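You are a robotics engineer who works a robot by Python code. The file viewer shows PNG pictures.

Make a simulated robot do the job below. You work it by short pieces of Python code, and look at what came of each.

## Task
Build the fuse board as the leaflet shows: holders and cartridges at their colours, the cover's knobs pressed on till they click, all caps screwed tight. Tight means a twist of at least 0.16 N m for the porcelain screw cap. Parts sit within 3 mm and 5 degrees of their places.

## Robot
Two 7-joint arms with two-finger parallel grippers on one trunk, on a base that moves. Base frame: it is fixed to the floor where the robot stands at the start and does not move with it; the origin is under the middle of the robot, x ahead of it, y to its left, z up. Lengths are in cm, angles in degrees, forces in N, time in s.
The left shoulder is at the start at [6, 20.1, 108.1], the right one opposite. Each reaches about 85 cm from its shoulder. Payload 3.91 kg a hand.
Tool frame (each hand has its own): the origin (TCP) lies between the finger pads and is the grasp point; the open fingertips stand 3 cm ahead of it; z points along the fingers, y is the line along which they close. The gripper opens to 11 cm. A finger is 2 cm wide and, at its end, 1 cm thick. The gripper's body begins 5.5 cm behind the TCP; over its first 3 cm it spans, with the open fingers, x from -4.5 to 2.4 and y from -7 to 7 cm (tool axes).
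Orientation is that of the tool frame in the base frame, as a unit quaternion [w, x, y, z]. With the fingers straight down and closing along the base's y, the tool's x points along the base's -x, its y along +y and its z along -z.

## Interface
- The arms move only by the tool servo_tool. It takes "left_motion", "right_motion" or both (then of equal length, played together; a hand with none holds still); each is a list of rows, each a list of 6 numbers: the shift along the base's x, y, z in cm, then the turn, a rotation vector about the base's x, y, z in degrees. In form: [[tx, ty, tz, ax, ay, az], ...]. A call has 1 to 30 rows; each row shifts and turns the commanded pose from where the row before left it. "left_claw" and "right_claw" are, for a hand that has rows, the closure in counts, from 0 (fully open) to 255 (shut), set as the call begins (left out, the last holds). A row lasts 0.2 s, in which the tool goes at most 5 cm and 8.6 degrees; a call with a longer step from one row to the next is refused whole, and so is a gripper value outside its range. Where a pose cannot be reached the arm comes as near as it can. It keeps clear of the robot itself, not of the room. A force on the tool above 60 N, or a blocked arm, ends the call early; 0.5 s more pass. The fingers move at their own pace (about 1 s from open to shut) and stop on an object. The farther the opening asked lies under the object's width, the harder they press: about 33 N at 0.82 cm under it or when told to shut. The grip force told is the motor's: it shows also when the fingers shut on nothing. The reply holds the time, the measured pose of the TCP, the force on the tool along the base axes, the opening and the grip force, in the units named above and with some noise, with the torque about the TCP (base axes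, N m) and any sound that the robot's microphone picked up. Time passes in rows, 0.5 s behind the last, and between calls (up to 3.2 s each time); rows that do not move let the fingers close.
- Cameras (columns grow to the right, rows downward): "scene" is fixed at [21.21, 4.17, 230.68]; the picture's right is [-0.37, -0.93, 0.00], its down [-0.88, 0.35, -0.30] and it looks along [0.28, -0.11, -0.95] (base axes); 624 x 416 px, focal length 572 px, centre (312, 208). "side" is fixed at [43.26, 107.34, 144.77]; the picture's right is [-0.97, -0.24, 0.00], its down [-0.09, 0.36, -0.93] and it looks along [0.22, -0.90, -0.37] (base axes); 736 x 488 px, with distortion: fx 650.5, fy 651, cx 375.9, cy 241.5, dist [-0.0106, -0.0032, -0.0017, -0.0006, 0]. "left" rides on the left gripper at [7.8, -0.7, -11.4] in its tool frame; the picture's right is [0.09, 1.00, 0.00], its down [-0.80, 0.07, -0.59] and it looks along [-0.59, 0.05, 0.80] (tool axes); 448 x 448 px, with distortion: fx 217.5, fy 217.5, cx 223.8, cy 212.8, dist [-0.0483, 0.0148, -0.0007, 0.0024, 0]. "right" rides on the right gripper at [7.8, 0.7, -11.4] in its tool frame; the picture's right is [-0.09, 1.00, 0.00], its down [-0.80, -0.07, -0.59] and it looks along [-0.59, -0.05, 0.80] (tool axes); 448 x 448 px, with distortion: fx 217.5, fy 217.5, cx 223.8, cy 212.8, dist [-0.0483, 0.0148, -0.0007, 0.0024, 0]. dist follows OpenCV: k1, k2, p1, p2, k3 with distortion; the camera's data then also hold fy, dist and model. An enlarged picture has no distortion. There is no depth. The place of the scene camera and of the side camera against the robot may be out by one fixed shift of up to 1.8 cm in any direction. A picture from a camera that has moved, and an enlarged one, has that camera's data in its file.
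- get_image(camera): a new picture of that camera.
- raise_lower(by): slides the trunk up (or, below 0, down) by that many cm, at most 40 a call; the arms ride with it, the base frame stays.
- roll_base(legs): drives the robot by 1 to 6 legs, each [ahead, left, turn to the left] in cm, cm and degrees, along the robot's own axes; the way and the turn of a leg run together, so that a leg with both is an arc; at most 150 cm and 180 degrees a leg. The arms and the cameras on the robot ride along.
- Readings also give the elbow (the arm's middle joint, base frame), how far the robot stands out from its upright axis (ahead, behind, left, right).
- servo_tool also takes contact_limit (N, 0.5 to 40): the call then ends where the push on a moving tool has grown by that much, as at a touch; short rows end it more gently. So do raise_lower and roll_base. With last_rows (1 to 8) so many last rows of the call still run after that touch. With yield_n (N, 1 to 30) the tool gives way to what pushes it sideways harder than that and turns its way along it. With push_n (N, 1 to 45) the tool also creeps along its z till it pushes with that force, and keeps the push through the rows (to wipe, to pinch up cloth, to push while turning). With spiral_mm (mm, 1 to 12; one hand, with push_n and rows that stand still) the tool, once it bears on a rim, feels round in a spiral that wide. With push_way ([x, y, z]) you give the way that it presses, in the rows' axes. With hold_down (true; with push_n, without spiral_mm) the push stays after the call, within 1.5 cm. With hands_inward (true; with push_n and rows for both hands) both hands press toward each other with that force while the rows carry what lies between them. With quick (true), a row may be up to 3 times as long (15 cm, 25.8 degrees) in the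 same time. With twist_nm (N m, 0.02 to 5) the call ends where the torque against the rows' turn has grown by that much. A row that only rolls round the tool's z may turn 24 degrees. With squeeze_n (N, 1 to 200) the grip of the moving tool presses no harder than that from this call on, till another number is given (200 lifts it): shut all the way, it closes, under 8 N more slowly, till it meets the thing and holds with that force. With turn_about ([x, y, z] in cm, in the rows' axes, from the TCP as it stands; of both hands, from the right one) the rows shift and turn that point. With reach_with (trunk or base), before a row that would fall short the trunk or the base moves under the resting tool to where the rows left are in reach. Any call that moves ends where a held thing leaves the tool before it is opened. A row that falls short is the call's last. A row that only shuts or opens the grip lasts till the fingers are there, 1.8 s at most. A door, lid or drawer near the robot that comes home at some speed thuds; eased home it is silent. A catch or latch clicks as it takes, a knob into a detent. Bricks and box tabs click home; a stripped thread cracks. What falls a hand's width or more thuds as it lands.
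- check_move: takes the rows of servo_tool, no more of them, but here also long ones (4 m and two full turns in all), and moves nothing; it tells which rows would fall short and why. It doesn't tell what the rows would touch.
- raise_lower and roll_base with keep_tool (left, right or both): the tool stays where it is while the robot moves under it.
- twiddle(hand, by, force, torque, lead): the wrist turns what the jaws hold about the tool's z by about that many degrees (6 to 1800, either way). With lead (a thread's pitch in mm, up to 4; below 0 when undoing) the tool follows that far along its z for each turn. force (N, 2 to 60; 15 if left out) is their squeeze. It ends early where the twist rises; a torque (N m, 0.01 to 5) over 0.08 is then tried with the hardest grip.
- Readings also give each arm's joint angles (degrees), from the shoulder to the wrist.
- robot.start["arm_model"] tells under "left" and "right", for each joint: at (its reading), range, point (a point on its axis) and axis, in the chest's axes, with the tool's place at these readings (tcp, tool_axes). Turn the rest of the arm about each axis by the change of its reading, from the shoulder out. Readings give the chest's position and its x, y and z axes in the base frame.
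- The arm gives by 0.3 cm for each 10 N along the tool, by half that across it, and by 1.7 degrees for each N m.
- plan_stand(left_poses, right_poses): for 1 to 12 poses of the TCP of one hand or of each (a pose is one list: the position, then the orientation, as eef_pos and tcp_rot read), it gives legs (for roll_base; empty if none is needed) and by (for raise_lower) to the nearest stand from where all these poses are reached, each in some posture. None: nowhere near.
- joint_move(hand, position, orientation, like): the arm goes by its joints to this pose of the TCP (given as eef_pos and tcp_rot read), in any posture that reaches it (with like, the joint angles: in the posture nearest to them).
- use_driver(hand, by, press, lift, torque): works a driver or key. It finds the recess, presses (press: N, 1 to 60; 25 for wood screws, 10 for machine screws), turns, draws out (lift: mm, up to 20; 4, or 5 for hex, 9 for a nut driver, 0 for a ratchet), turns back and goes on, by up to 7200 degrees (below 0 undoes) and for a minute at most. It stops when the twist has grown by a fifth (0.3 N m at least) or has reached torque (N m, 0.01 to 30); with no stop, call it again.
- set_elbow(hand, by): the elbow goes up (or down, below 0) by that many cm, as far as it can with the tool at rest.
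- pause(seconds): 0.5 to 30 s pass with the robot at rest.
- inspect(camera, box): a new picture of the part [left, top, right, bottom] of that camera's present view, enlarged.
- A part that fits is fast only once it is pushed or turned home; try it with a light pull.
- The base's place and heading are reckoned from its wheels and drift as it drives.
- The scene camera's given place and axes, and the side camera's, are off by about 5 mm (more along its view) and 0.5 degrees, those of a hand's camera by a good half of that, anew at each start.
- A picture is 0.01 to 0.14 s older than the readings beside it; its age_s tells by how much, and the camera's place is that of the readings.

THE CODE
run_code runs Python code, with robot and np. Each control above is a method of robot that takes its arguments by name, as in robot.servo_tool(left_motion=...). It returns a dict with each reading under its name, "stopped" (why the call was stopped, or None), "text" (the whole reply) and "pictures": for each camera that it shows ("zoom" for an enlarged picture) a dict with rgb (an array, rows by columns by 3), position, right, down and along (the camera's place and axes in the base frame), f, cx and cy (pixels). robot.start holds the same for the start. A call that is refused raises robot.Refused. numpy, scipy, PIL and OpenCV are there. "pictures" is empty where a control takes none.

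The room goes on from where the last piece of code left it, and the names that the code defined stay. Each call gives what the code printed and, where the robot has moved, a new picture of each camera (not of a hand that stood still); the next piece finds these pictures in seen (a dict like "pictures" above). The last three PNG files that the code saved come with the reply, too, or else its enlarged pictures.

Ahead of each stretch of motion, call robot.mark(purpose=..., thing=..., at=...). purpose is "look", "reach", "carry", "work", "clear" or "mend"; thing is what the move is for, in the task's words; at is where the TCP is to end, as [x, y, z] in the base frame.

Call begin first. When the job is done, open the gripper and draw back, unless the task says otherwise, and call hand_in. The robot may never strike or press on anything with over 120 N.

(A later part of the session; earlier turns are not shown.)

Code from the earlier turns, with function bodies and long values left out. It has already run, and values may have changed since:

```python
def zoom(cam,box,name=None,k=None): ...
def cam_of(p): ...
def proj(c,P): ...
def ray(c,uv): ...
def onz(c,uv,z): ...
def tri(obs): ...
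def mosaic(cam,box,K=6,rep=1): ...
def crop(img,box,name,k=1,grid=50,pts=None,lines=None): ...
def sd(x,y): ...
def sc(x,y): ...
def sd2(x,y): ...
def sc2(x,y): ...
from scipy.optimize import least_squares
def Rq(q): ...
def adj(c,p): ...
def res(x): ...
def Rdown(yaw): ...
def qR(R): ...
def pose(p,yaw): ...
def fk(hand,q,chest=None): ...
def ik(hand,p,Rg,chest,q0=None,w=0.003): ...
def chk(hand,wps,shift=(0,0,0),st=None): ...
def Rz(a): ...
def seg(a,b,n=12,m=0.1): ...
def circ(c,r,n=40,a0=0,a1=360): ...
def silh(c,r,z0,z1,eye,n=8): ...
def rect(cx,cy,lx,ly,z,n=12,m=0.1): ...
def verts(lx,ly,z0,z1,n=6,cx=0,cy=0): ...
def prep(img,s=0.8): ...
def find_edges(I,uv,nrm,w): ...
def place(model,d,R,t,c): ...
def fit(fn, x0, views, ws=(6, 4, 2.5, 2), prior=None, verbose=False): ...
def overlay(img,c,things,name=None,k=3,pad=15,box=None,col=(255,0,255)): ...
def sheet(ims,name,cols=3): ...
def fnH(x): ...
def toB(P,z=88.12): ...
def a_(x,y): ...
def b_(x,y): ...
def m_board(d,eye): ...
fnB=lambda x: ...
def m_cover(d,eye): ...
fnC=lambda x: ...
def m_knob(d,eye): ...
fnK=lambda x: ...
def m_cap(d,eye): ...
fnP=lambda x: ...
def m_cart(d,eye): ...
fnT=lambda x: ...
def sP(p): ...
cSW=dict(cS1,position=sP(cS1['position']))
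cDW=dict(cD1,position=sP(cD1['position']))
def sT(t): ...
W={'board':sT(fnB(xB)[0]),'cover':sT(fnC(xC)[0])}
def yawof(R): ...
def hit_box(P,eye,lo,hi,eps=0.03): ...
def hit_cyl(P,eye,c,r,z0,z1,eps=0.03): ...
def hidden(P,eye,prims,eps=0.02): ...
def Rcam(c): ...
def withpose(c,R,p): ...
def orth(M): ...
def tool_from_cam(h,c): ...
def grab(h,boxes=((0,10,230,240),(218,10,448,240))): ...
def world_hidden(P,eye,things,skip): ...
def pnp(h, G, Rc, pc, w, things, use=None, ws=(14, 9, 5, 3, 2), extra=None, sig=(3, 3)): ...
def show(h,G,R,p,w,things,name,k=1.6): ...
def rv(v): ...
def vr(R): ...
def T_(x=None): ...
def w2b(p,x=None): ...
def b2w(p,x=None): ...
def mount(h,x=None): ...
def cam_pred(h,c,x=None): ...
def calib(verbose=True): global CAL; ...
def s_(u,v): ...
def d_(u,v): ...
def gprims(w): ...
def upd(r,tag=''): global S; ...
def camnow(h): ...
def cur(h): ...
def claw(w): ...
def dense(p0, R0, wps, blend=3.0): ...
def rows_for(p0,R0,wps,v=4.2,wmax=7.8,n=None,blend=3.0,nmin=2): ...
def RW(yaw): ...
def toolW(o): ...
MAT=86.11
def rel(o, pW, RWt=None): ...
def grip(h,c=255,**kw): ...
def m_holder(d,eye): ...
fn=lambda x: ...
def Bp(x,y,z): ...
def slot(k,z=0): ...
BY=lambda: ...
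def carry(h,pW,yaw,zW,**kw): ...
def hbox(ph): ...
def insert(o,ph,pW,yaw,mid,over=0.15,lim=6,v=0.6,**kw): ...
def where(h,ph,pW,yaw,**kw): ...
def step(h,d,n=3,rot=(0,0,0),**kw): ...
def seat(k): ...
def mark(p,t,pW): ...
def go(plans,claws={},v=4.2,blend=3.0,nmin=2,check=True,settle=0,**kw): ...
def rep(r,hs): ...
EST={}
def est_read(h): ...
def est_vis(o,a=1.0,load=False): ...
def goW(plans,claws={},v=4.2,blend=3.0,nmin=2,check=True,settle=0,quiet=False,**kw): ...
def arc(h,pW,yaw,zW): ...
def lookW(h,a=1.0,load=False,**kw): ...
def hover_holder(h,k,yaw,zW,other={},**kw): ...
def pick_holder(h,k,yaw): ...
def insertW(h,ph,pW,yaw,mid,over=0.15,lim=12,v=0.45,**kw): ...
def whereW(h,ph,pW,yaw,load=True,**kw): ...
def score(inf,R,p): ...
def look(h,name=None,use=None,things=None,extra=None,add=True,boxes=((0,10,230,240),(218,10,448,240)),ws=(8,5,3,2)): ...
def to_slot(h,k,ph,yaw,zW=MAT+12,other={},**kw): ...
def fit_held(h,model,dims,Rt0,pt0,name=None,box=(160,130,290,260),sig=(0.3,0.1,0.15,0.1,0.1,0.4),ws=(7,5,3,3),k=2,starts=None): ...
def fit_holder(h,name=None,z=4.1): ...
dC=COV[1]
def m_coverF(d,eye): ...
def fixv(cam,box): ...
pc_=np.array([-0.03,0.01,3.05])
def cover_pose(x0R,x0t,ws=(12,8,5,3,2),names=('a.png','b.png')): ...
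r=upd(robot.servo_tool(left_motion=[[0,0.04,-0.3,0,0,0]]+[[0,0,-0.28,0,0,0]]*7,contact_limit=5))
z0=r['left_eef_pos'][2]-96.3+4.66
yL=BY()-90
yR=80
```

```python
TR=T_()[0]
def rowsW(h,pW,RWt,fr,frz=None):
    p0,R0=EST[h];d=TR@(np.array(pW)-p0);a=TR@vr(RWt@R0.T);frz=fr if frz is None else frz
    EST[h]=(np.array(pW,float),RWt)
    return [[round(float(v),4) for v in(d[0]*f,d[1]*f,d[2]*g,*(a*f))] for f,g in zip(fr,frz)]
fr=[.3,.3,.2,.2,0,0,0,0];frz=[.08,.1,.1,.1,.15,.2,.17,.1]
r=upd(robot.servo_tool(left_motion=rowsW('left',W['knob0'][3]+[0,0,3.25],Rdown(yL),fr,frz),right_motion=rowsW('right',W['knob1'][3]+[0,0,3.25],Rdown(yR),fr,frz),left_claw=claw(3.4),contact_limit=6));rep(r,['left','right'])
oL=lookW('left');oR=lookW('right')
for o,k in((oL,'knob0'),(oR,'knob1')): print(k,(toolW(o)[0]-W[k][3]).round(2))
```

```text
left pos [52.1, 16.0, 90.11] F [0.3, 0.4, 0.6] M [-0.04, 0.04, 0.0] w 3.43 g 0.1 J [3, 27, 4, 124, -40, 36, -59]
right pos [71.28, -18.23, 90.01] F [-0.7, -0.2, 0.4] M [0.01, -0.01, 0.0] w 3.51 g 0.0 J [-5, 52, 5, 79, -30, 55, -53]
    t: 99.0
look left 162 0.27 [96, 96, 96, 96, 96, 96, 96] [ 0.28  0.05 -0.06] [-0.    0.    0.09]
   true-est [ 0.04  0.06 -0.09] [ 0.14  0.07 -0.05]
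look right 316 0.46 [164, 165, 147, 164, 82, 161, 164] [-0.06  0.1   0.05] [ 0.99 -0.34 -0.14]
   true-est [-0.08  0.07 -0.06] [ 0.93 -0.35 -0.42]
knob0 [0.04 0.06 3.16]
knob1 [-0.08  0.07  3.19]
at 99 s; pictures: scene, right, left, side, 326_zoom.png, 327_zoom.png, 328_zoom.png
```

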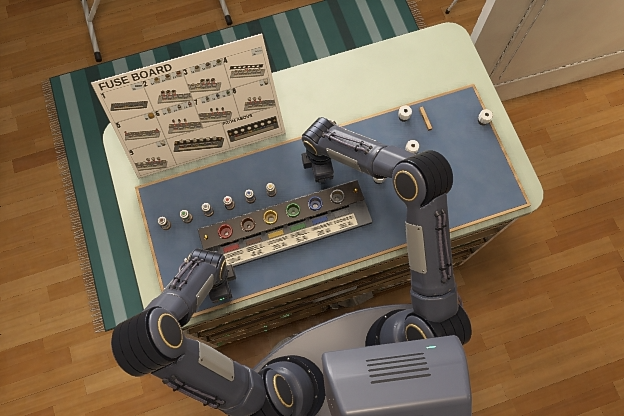

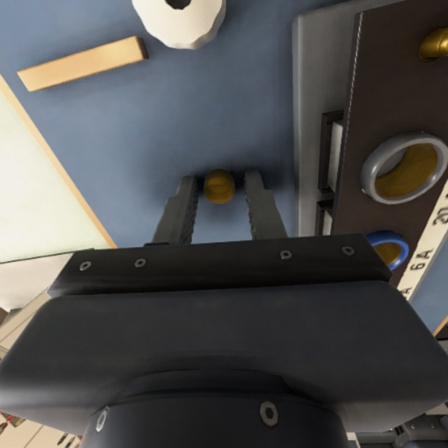

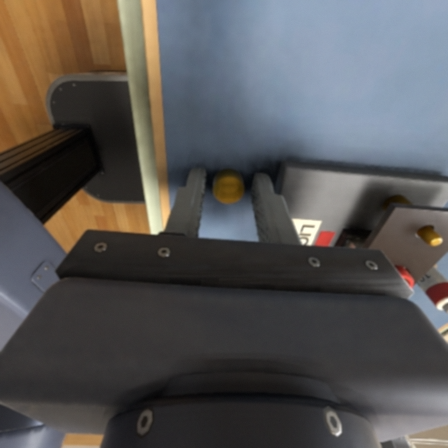

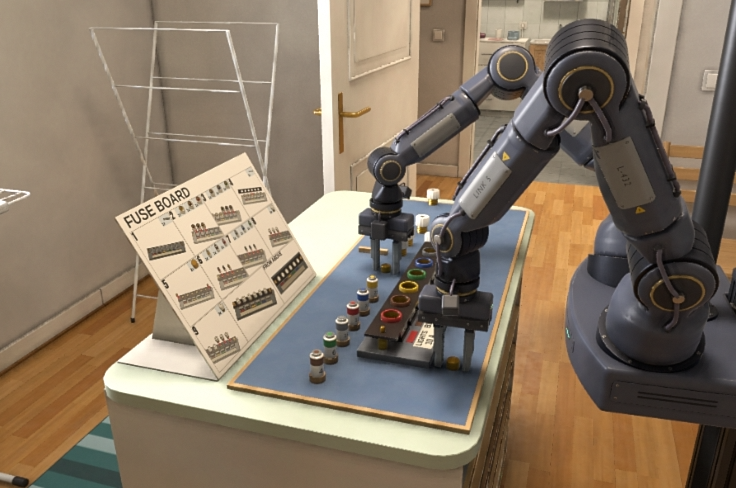

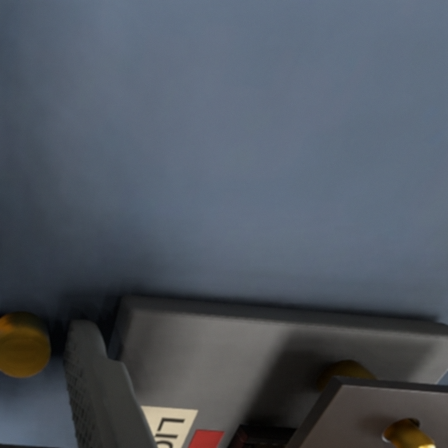

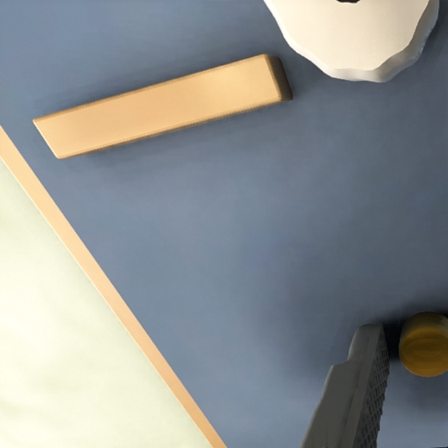

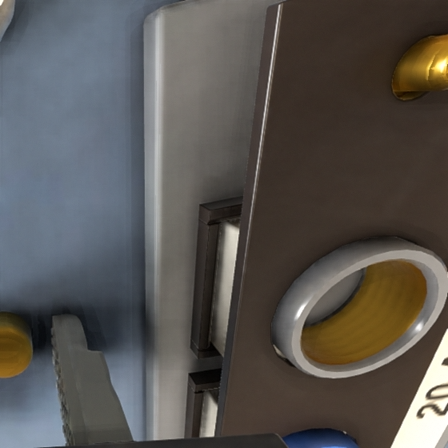

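```python
import scipy.optimize as so
def rob(r,fs,kind):
    z=(r/fs)**2;rho=2*(np.sqrt(1+z)-1) if kind=='soft_l1' else np.log1p(z);return np.sign(r)*fs*np.sqrt(rho)
def pnp(h,G,Rc,pc,w,things,use=None,ws=(14,9,5,3,2),extra=None,sig=(3,3)):
    x=np.zeros(6);ref=pc+Rc[:,2]*18
    def ps(x):
        D=rv(x[3:]);return D@Rc,ref+D@(pc-ref)+x[:3]
    Rm,pm=mount(h);Rt=Rc@Rm.T;pt=pc-Rt@pm;PP=[];TT=[]
    for k,th in things.items():
        if use is not None and k not in use: continue
        P,T,E,pr,eye=place(*th,{'position':pc});vis=~hidden(E[:,:3],eye,pr)&((P-pc)@Rc[:,2]>3)
        vis&=~hidden((P-pt)@Rt,pm,gprims(w)+(extra or []),0)
        if vis.any(): vis&=~world_hidden(P,pc,things,k)
        PP.append(P[vis]);TT.append(T[vis])
    P=np.vstack(PP);T=np.vstack(TT)
    for wv in ws:
        R,p=ps(x);ob=[]
        for g in G:
            cc=withpose(g['c'],R,p);uv=proj(cc,P);ins=((uv>3)&(uv<445)).all(1);uv=uv[ins];Pi=P[ins]
            if not ins.any(): continue
            tn=proj(cc,Pi+T[ins]*0.01)-uv;tn/=np.linalg.norm(tn,axis=1)[:,None]+1e-12;n=np.c_[-tn[:,1],tn[:,0]]
            off,ok,gr=find_edges(g['I'],uv,n,wv);ob.append((g['c'],Pi[ok],(uv+n*off[:,None])[ok],n[ok],np.minimum(gr[ok]/15,1)))
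        def f(x):
            R,p=ps(x);return np.r_[rob(np.concatenate([((proj(withpose(c,R,p),P)-u)*n).sum(1)*wt for c,P,u,n,wt in ob]),max(0.5,wv/6),'soft_l1' if wv>4 else 'cauchy'),x[:3]/sig[0],x[3:]/sig[1]]
        s=least_squares(f,x,max_nfev=25);x=s.x
    R,p=ps(x);return R,p,dict(n=len(s.fun),med=round(float(np.median(abs(s.fun))),2),x=x.round(2),ob=ob)
def fit(fn,x0,views,ws=(6,4,2.5,2),prior=None,verbose=False):
    x=np.array(x0,float)
    for w in ws:
        ob=[]
        for vi,(I,c,mk) in enumerate(views):
            cc=c(x) if callable(c) else c
            for k,(m,d,R,t) in enumerate(fn(x)):
                P,T,E,pr,eye=place(m,d,R,t,cc);vis=~hidden(E[:,:3],eye,pr)&((P-cc['position'])@cc['along']>1)
                uv=proj(cc,P);tn=proj(cc,P+T*0.01)-uv;tn/=np.linalg.norm(tn,axis=1)[:,None]+1e-12;n=np.c_[-tn[:,1],tn[:,0]]
                off,ok,g=find_edges(I,uv,n,w);ok&=vis
                if mk is not None: ok&=mk(uv,P)
                if ok.any(): ob.append((vi,k,ok,(uv+n*off[:,None])[ok],n[ok],np.minimum(g[ok]/12,1)**0.5))
        def f(x):
            L=fn(x);cs=[v[1](x) if callable(v[1]) else v[1] for v in views];r=[np.zeros(1)]
            for vi,k,ok,u,n,wt in ob:
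                P=place(*L[k],cs[vi])[0][ok];r.append(rob(((proj(cs[vi],P)-u)*n).sum(1)*wt,0.5,'soft_l1'))
            if prior is not None: r.append(prior(x))
            return np.concatenate(r)
        s=least_squares(f,x,max_nfev=30);x=s.x
    return x,dict(n=len(s.fun),med=float(np.median(abs(s.fun))),ob=ob)
oR=lookW('right')
r=upd(robot.servo_tool(left_motion=[[0]*6],right_motion=[[0]*6],left_claw=255,right_claw=255));rep(r,['left','right'])
KN={'left':W.pop('knob0'),'right':W.pop('knob1')};dK=np.array([1.09,1.32])
RU=Rdown(0).T
PK={}
for h,n in(('left','a.png'),('right','b.png')):
    PK[h]=fit_held(h,m_knob,dK,RU,np.array([0,0,3.18]),n,box=(185,150,265,230),sig=(0.3,0.1,0.02,0.1,0.1,0.1),ws=(12,8,5,4),starts=[(0,0),(.1,0),(-.1,0)])[1];print(PK[h].round(2))
```

```text
look right 320 0.5 [127, 128, 115, 122, 117, 123, 118] [-0.06  0.02 -0.03] [0.03 0.01 0.02]
   true-est [ 0.02 -0.03 -0.03] [-0.96  0.35  0.16]
left pos [52.03, 16.12, 90.23] F [-0.6, -0.1, -1.1] M [-0.03, -0.01, 0.05] w 2.07 g 33.1 J [3, 27, 4, 124, -40, 36, -60]
right pos [71.26, -18.27, 90.05] F [-0.2, -0.5, 0.3] M [0.02, 0.0, 0.01] w 2.07 g 33.3 J [-5, 52, 5, 79, -30, 56, -53]
    t: 99.8
held [-0.13  0.01  0.01 -0.   -0.01  0.  ] 34 0.33 [19, 8, 19]
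[-0.13  0.01  3.19]
held [ 0.07 -0.01  0.01  0.   -0.   -0.  ] 34 0.24 [21, 21, 21]
[ 0.07 -0.01  3.19]
at 100 s; pictures: scene, right, left, side, a.png, b.png
```

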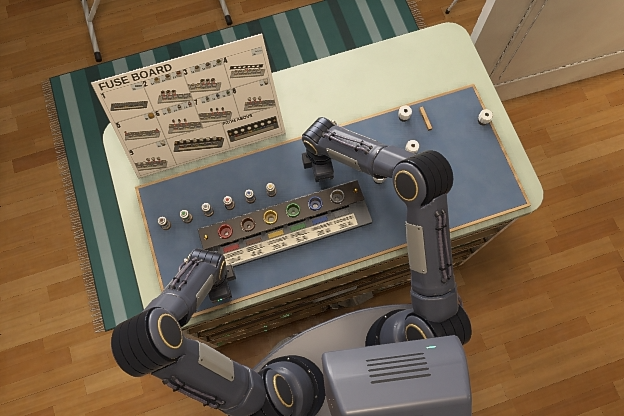

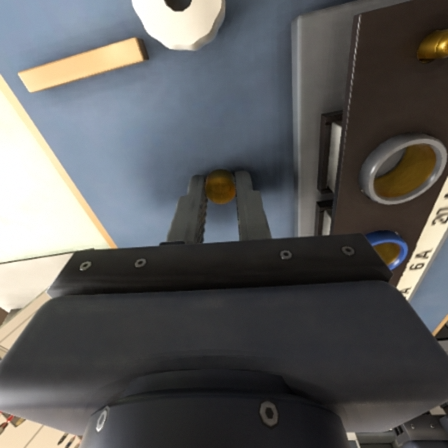

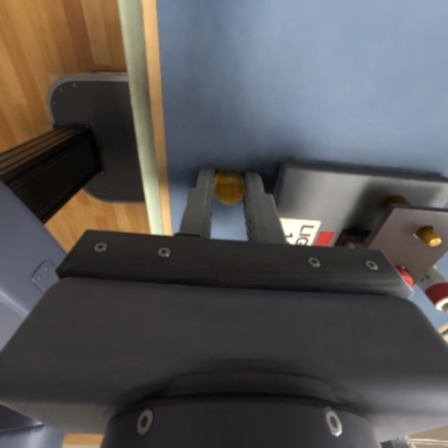

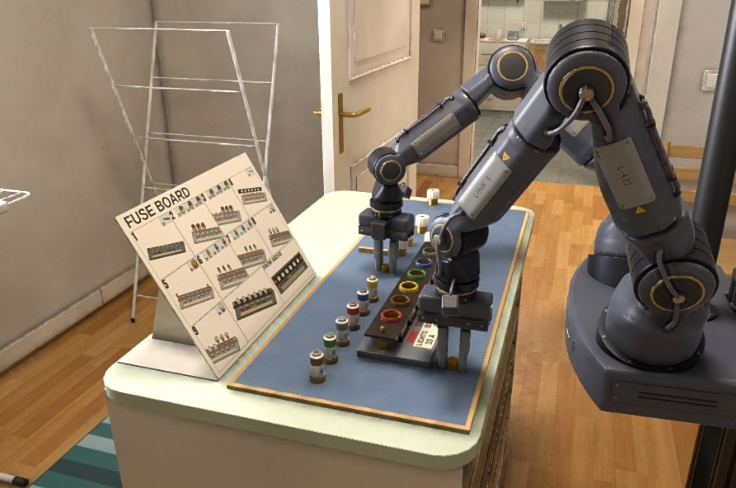

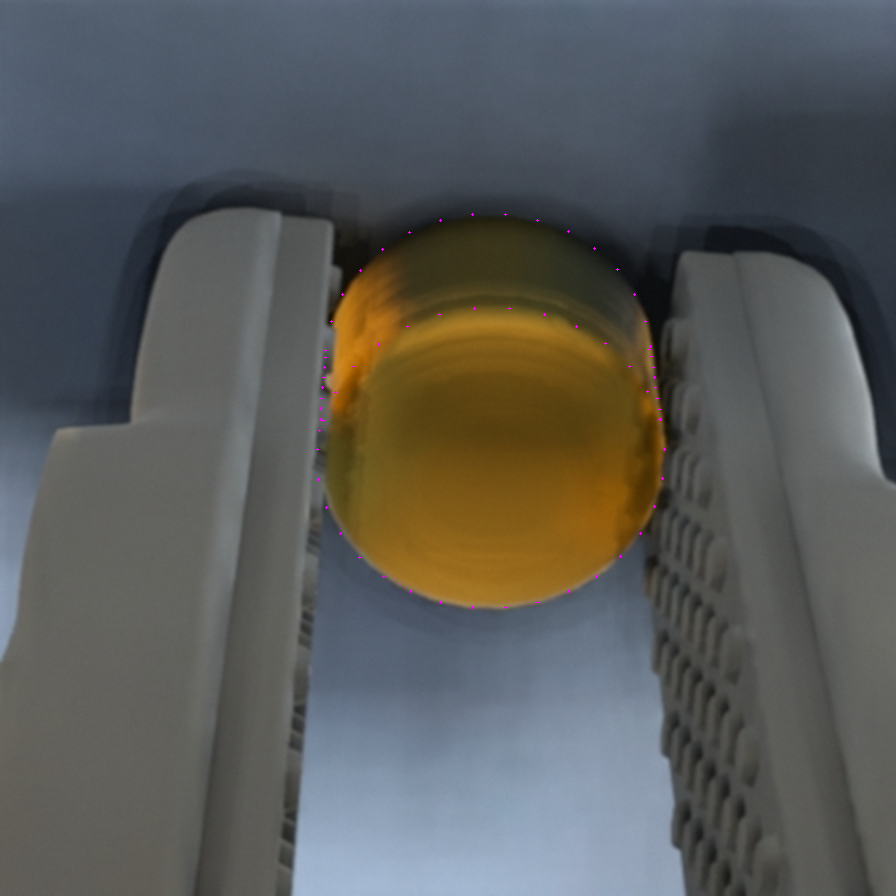

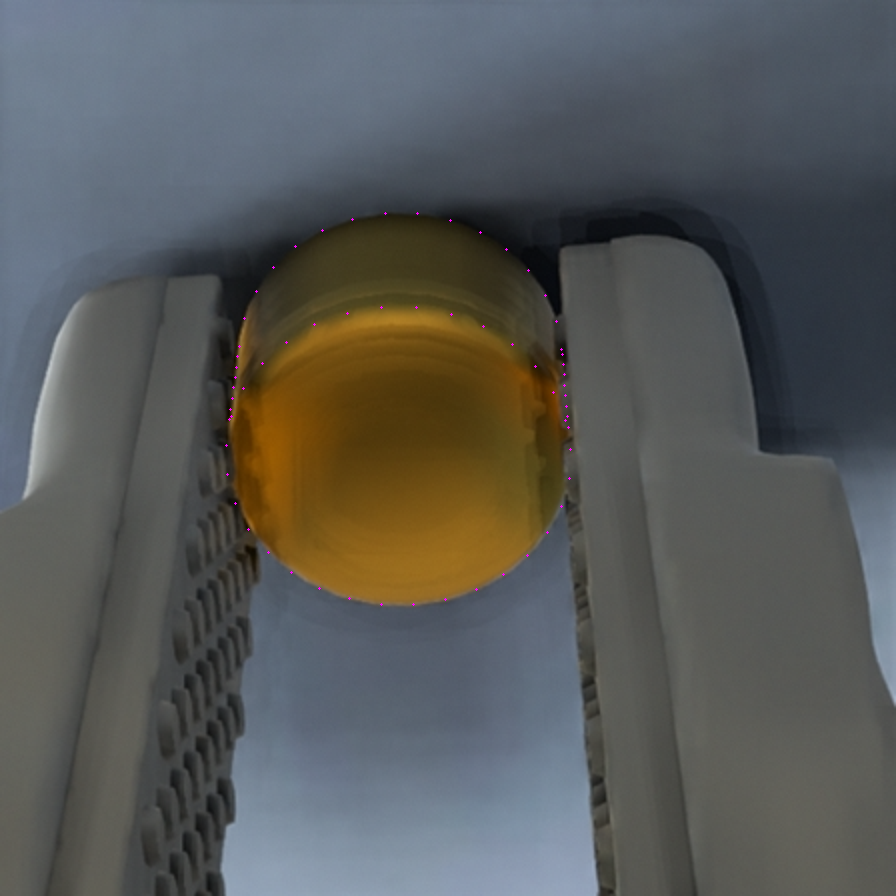

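```python
PIN={'left':Bp(0,20.02,0),'right':Bp(0,-20.02,0)};YK={'left':yL,'right':yR}
mark('carry','cover knobs',PIN['left']+[0,0,3+3.19])
goW({h:arc(h,PIN[h]+[0,0,4.85]-Rdown(YK[h])@PK[h],YK[h],MAT+11.0) for h in PIN},v=2.5,blend=1.5,settle=2)
def kbox(p): return [('c',[p[0],0],1.25,p[2]-1.5,p[2]+0.1)]
E={}
for h,n in(('left','a.png'),('right','b.png')):
    E[h]=whereW(h,PK[h],PIN[h],YK[h],load=False,extra=kbox(PK[h]),name=n)
ims=[]
for h in PIN:
    u=proj(cDW,PIN[h]+[0,0,4.5])[0]/6+[220,175]
    A,cA=fixv('side',[int(u[0])-61,int(u[1])-41,int(u[0])+61,int(u[1])+40])
    uu=proj(cA,PIN[h]+[0,0,4.5])[0]
    ims.append(overlay(A,cA,[[m_knob,dK,np.eye(3),PIN[h]+E[h]],W['board']],k=3,box=[uu[0]-100,uu[1]-100,uu[0]+100,uu[1]+100]))
sheet(ims,'c.png',2)
```

```text
left pos [64.03, 15.6, 96.55] F [0.4, -0.4, -0.2] M [-0.01, 0.01, 0.02] w 2.07 g 33.3 J [3, 33, 9, 97, -30, 56, -71]
right pos [61.57, -24.45, 96.6] F [0.9, 0.4, -0.2] M [0.0, 0.0, -0.01] w 2.07 g 32.8 J [-1, 30, 6, 102, -29, 54, -56]
    t: 102.3
look left 449 0.28 [260, 260, 268, 251, 260, 257, 259] [0.14 0.2  0.09] [ 0.01 -0.01 -0.04]
   true-est [ 0.03  0.07 -0.04] [-0.09 -0.09 -0.2 ]
part-goal [0.04 0.07 4.81] [-0.09 -0.09 -0.2 ]
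look right 411 0.34 [222, 222, 241, 215, 222, 223, 231] [ 0.   -0.04 -0.05] [0.   0.01 0.03]
   true-est [ 0.08 -0.18 -0.08] [-0.03 -0.04  0.32]
part-goal [ 0.09 -0.18  4.77] [-0.03 -0.04  0.32]
at 102 s; pictures: scene, right, left, side, a.png, b.png, c.png
```

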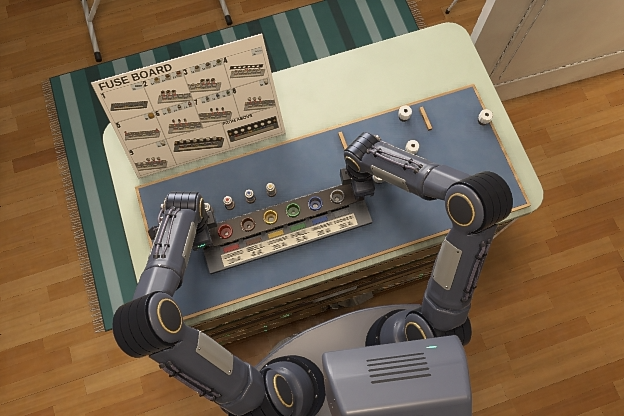

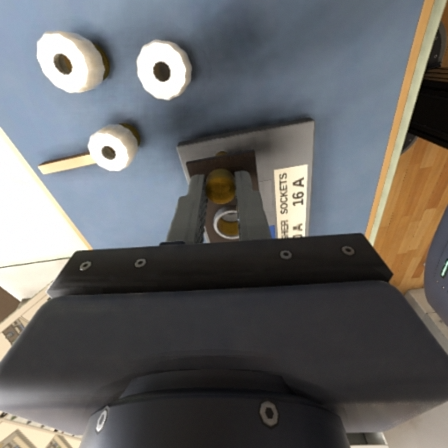

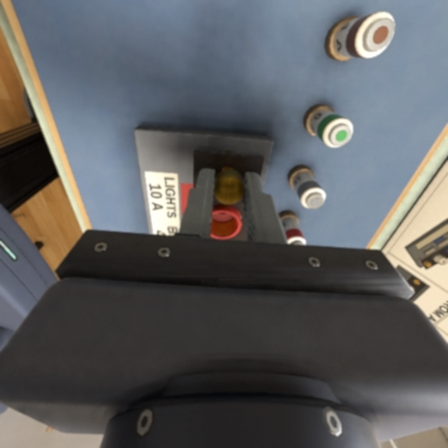

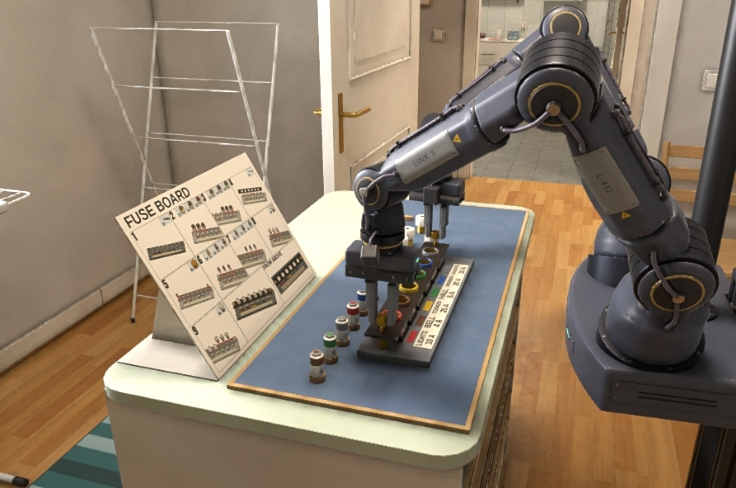

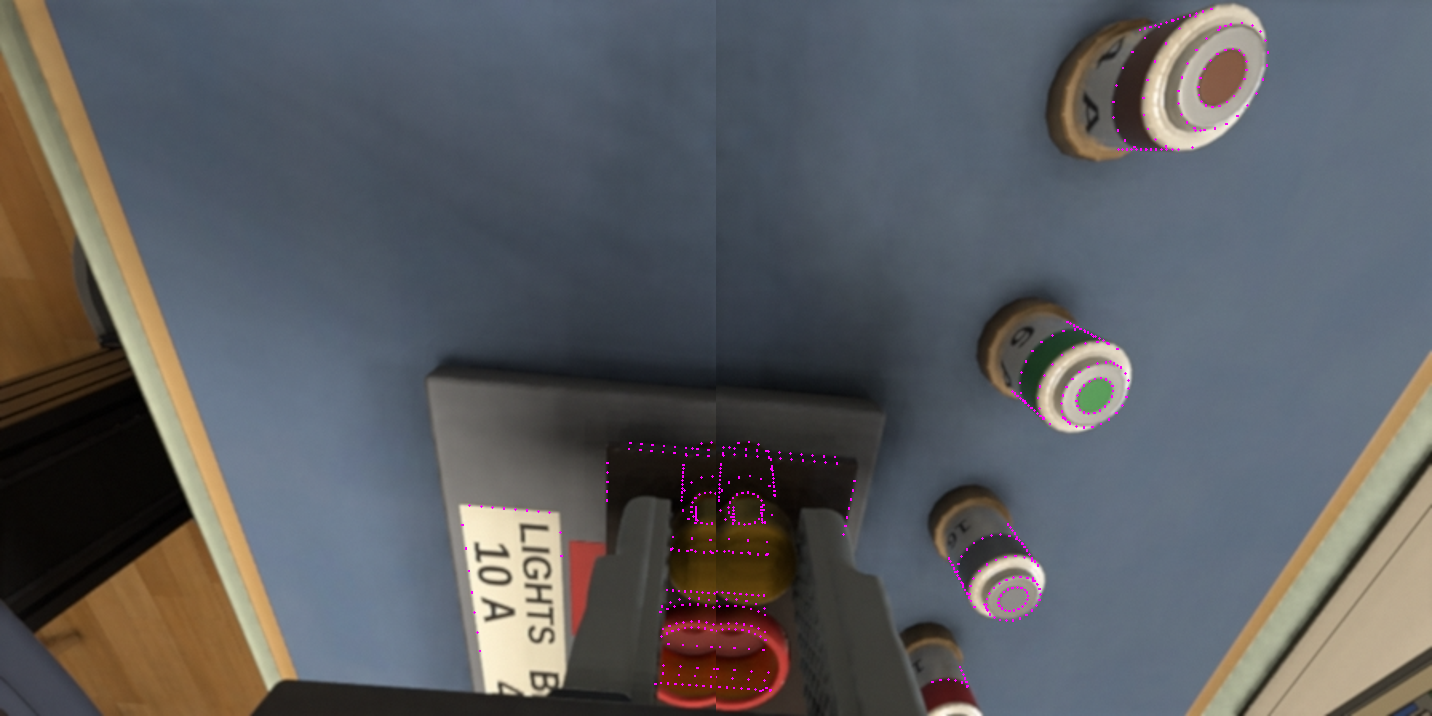

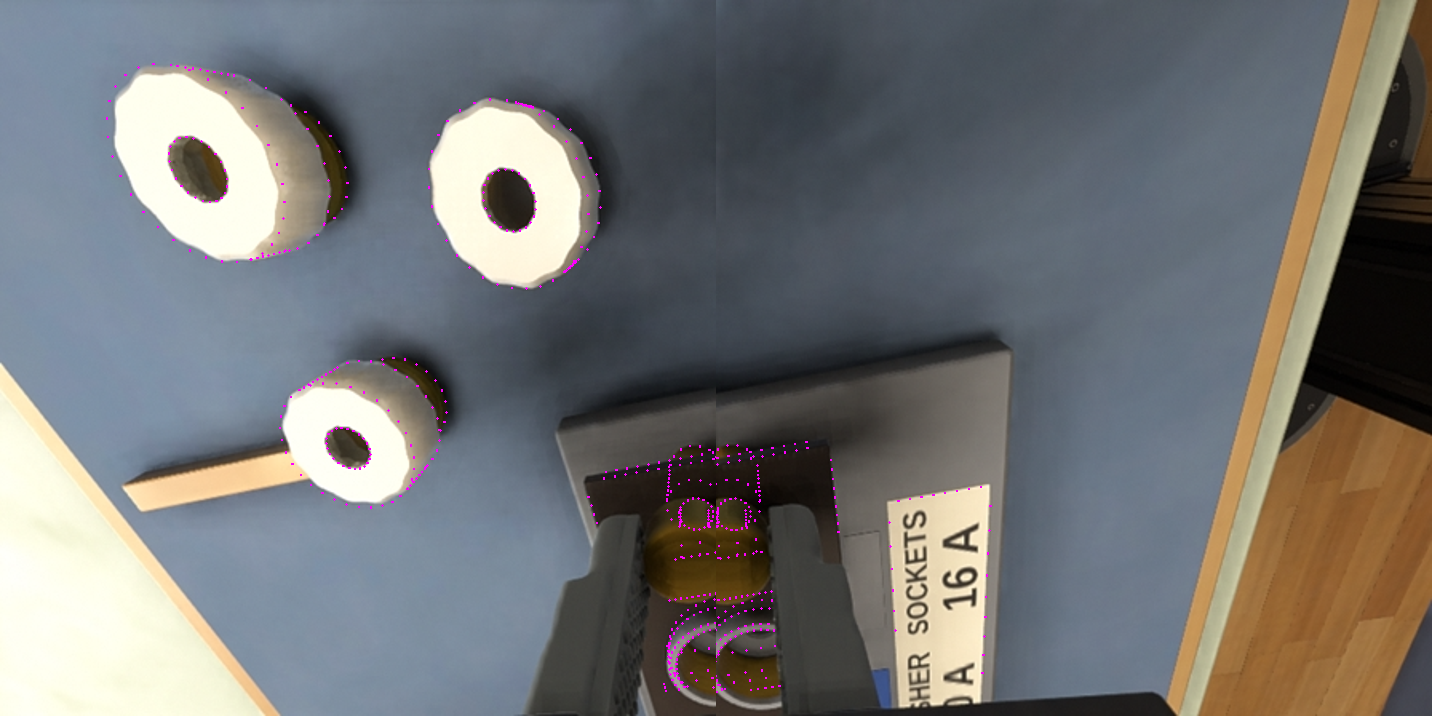

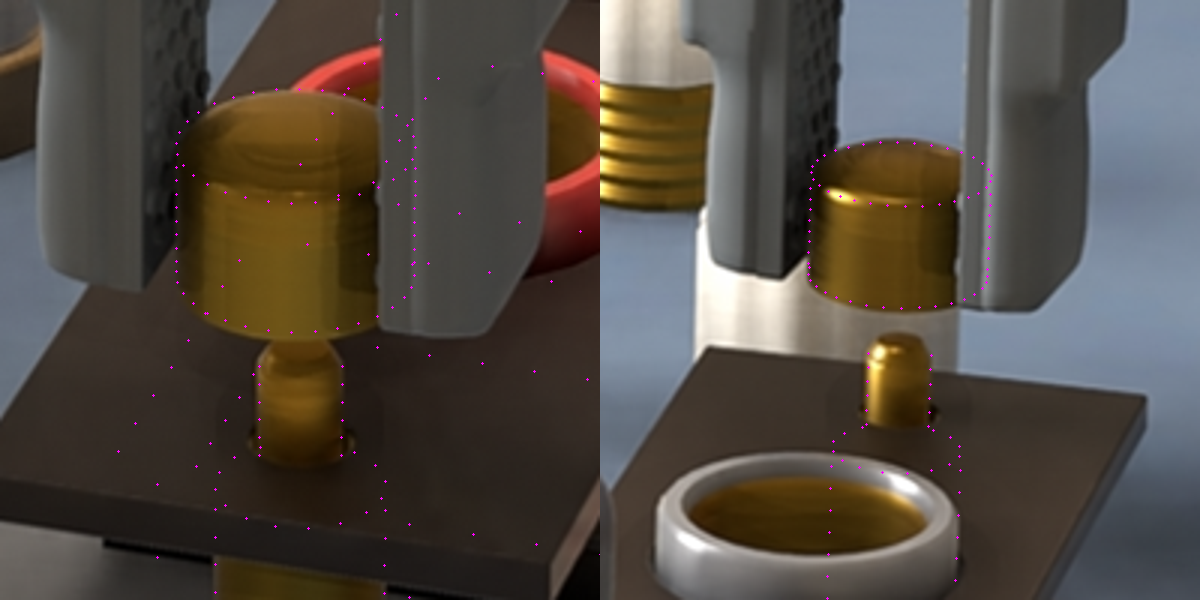

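```python
mark('work','left cover knob',PIN['left']+[0,0,3+3.19])
r=insertW('left',PK['left'],PIN['left']+[0,0,3.0],yL,1.5,over=0.2,lim=8,v=0.35)
e=whereW('left',PK['left'],PIN['left'],yL,extra=kbox(PK['left']))
def pinview(h,e=None,name='c.png',k=4):
    u=proj(cDW,PIN[h]+[0,0,4.0])[0]/6+[220,175]
    A,cA=fixv('side',[int(u[0])-61,int(u[1])-41,int(u[0])+61,int(u[1])+40]);uu=proj(cA,PIN[h]+[0,0,4.0])[0]
    return overlay(A,cA,[[m_knob,dK,np.eye(3),PIN[h]+(np.array([0,0,3.02]) if e is None else e)]],name,k=k,box=[uu[0]-100,uu[1]-100,uu[0]+100,uu[1]+100])
pinview('left')
```

```text
left pos [63.87, 15.6, 94.98] F [-0.8, -1.1, -0.4] M [-0.04, 0.02, -0.01] w 2.07 g 33.1 J [4, 34, 8, 98, -31, 54, -70]
    t: 104.5 ; heard: snap ; stopped in row 8 (left hand): the force on the tool changed by as much as was asked; the commanded pose now lies on the row's line, as far along as the tool got
look left 406 0.29 [248, 248, 250, 245, 249, 245, 248] [ 0.13  0.22 -0.01] [ 0.    0.   -0.01]
   true-est [ 0.11  0.2  -0.03] [ 0.    0.   -0.01]
part-goal [-0.02  0.07  3.25] [-0.26 -0.15  0.23]
at 104 s; pictures: scene, left, side, c.png
```

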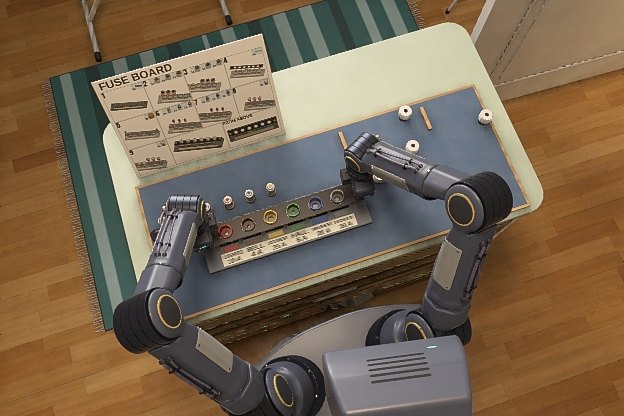

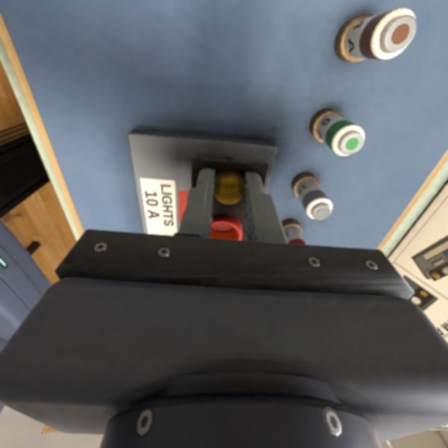

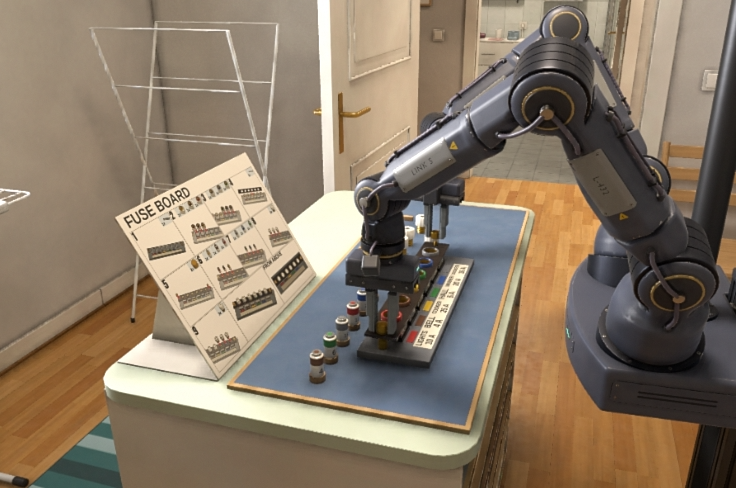

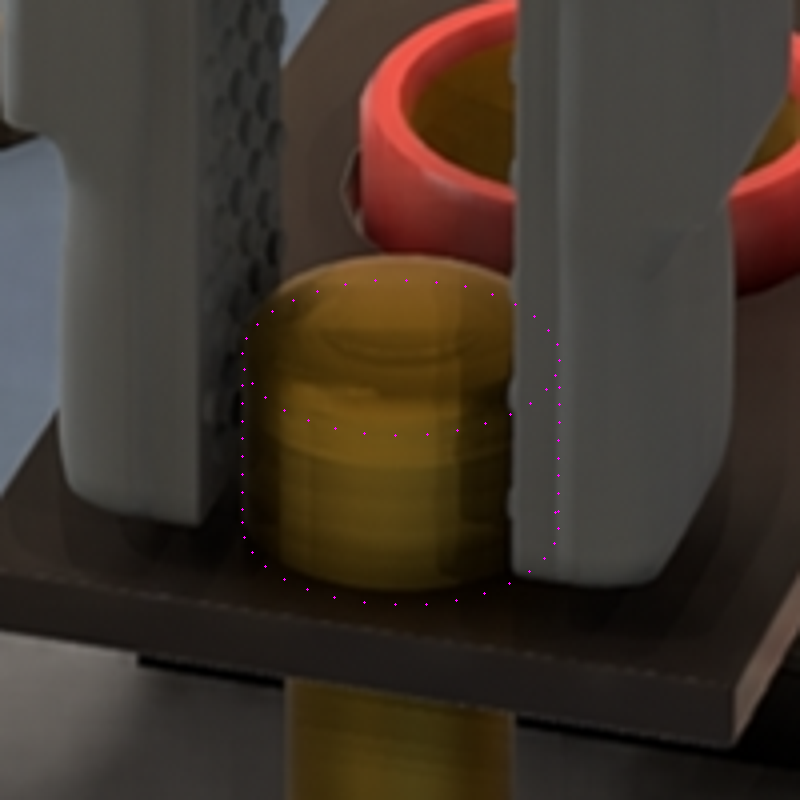

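```python
r=upd(robot.servo_tool(left_motion=[[0,0,-0.15,0,0,0]]*4+[[0]*6]*2,contact_limit=20));rep(r,['left'])
e=whereW('left',PK['left'],PIN['left'],yL,extra=kbox(PK['left']))
pinview('left')
```

```text
left pos [63.87, 15.6, 94.97] F [-3.1, 0.7, 13.4] M [0.0, 0.06, -0.02] w 2.07 g 33.2 J [4, 34, 8, 98, -31, 54, -70]
    t: 105.8
look left 406 0.3 [245, 245, 248, 243, 247, 245, 245] [ 0.13  0.23 -0.01] [ 0.    0.   -0.01]
   true-est [-0.01 -0.02 -0.02] [ 0.01 -0.09 -0.01]
part-goal [-0.02  0.07  3.25] [-0.25 -0.24  0.22]
at 106 s; pictures: scene, side, c.png
```

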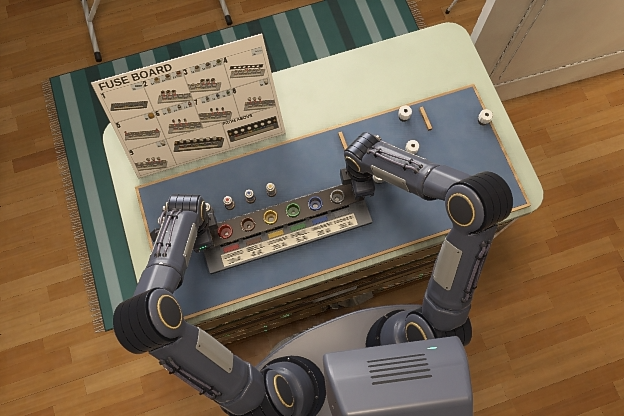

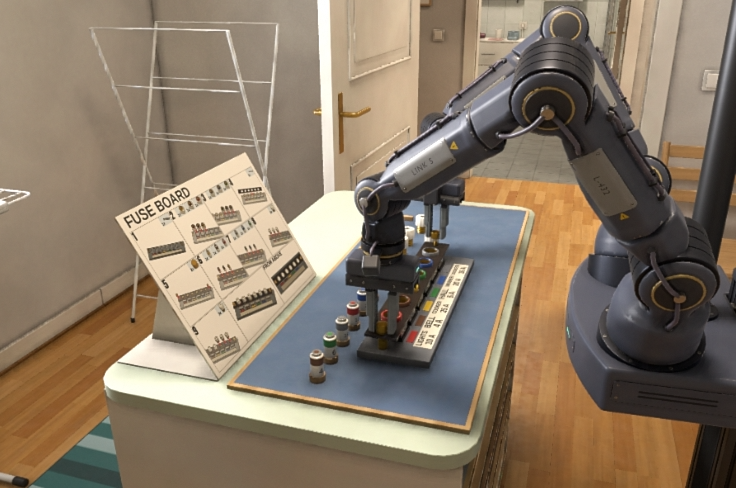

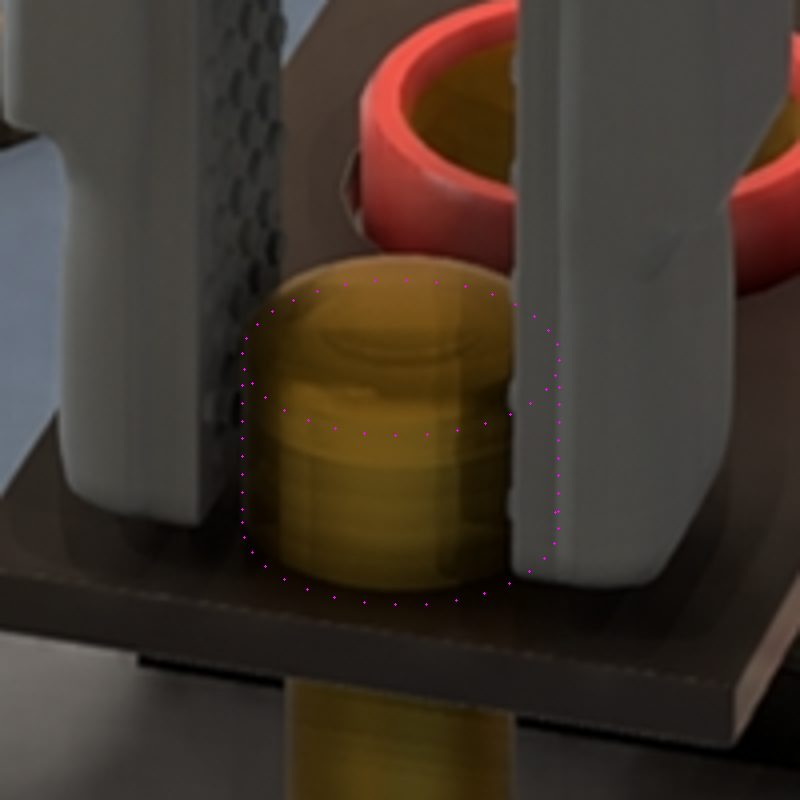

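```python
r=upd(robot.servo_tool(left_motion=[[0.04,0,-0.25,0,0,0]]*2+[[0]*6]*2));rep(r,['left'])
e=whereW('left',PK['left'],PIN['left'],yL,extra=kbox(PK['left']))
r=upd(robot.servo_tool(left_motion=[[-0.04,0,0.45,0,0,0]]*2+[[0,0,0.2,0,0,0]]*2+[[0]*6]*3));rep(r,['left'])
e=whereW('left',PK['left'],PIN['left'],yL,extra=kbox(PK['left']))
pinview('left')
```

```text
left pos [64.02, 15.54, 94.72] F [-3.7, 0.1, 19.1] M [0.02, 0.13, -0.06] w 2.07 g 33.1 J [4, 35, 8, 98, -31, 53, -70]
    t: 106.7
look left 395 0.34 [231, 231, 233, 228, 233, 229, 230] [0.06 0.22 0.1 ] [ 0.02 -0.01 -0.06]
   true-est [-0.04 -0.01  0.13] [0.14 0.09 0.07]
part-goal [-0.02  0.05  2.98] [-0.12 -0.16  0.29]
left pos [63.89, 15.69, 95.18] F [1.3, 0.3, -0.6] M [0.01, -0.04, -0.01] w 2.07 g 32.7 J [3, 34, 8, 98, -31, 54, -70]
    t: 108.2 ; heard: pop
look left 403 0.29 [247, 247, 250, 245, 248, 247] [0.17 0.25 0.17] [ 0.   -0.01 -0.01]
   true-est [-0.09 -0.01  1.1 ] [-0.01  0.05 -0.03]
part-goal [-0.05  0.04  3.51] [-0.13 -0.11  0.26]
at 108 s; pictures: scene, side, c.png
```

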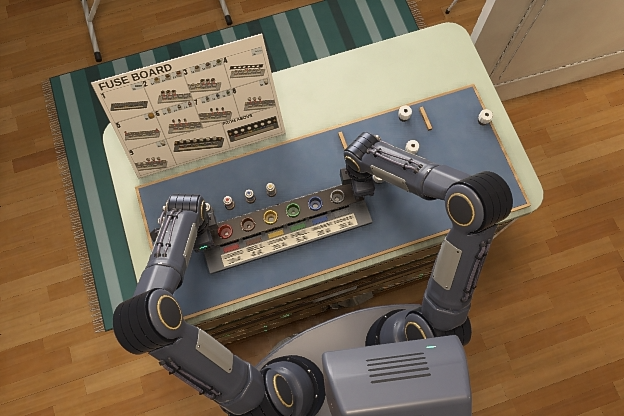

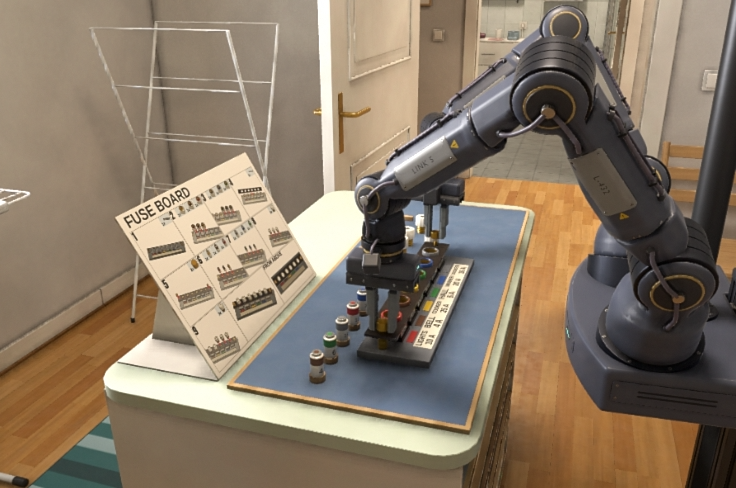

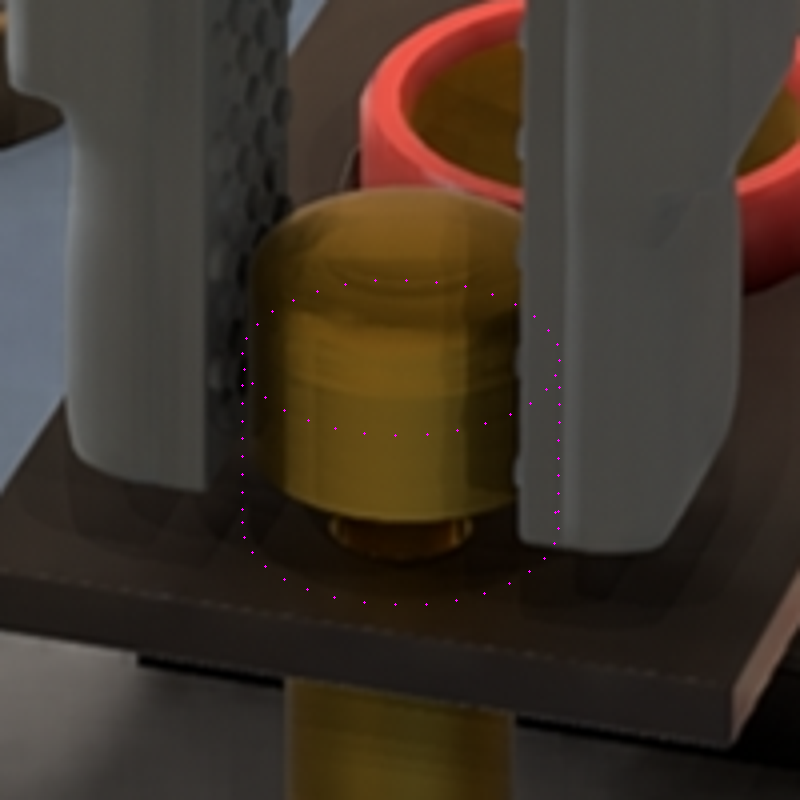

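```python
mark('mend','left cover knob',PIN['left']+[0,0,3.2+2.91])
PK['left']=np.array([-0.13,0.01,2.91])
r=upd(robot.servo_tool(left_motion=[[0.02,0,0.4,0,0,0],[0,0,0.3,0,0,0],[0]*6]));rep(r,['left'])
pk=fit_held('left',m_knob,dK,RU,PK['left'],'a.png',box=(185,150,265,230),sig=(0.3,0.1,0.03,0.1,0.1,0.1),ws=(12,8,5,4),starts=[(0,0),(.1,0),(-.1,0)])[1];print(pk.round(2))
e=whereW('left',PK['left'],PIN['left'],yL,load=False,extra=kbox(PK['left']))
pinview('left',e)
```

```text
left pos [63.89, 15.79, 95.91] F [0.4, 0.5, -0.2] M [-0.01, 0.03, 0.02] w 2.07 g 32.6 J [3, 33, 9, 97, -31, 55, -70]
    t: 108.9
held [ 0.  0. -0. -0. -0.  0.] 34 0.21 [23, 23, 23]
[-0.13  0.01  2.91]
look left 418 0.28 [256, 256, 252, 251, 255, 250, 95] [0.13 0.13 0.04] [-0.    0.   -0.01]
   true-est [-0.04  0.07  0.68] [ 0.01 -0.07 -0.02]
part-goal [-0.1   0.1   4.49] [-0.12 -0.18  0.24]
at 109 s; pictures: scene, left, side, a.png, c.png
```

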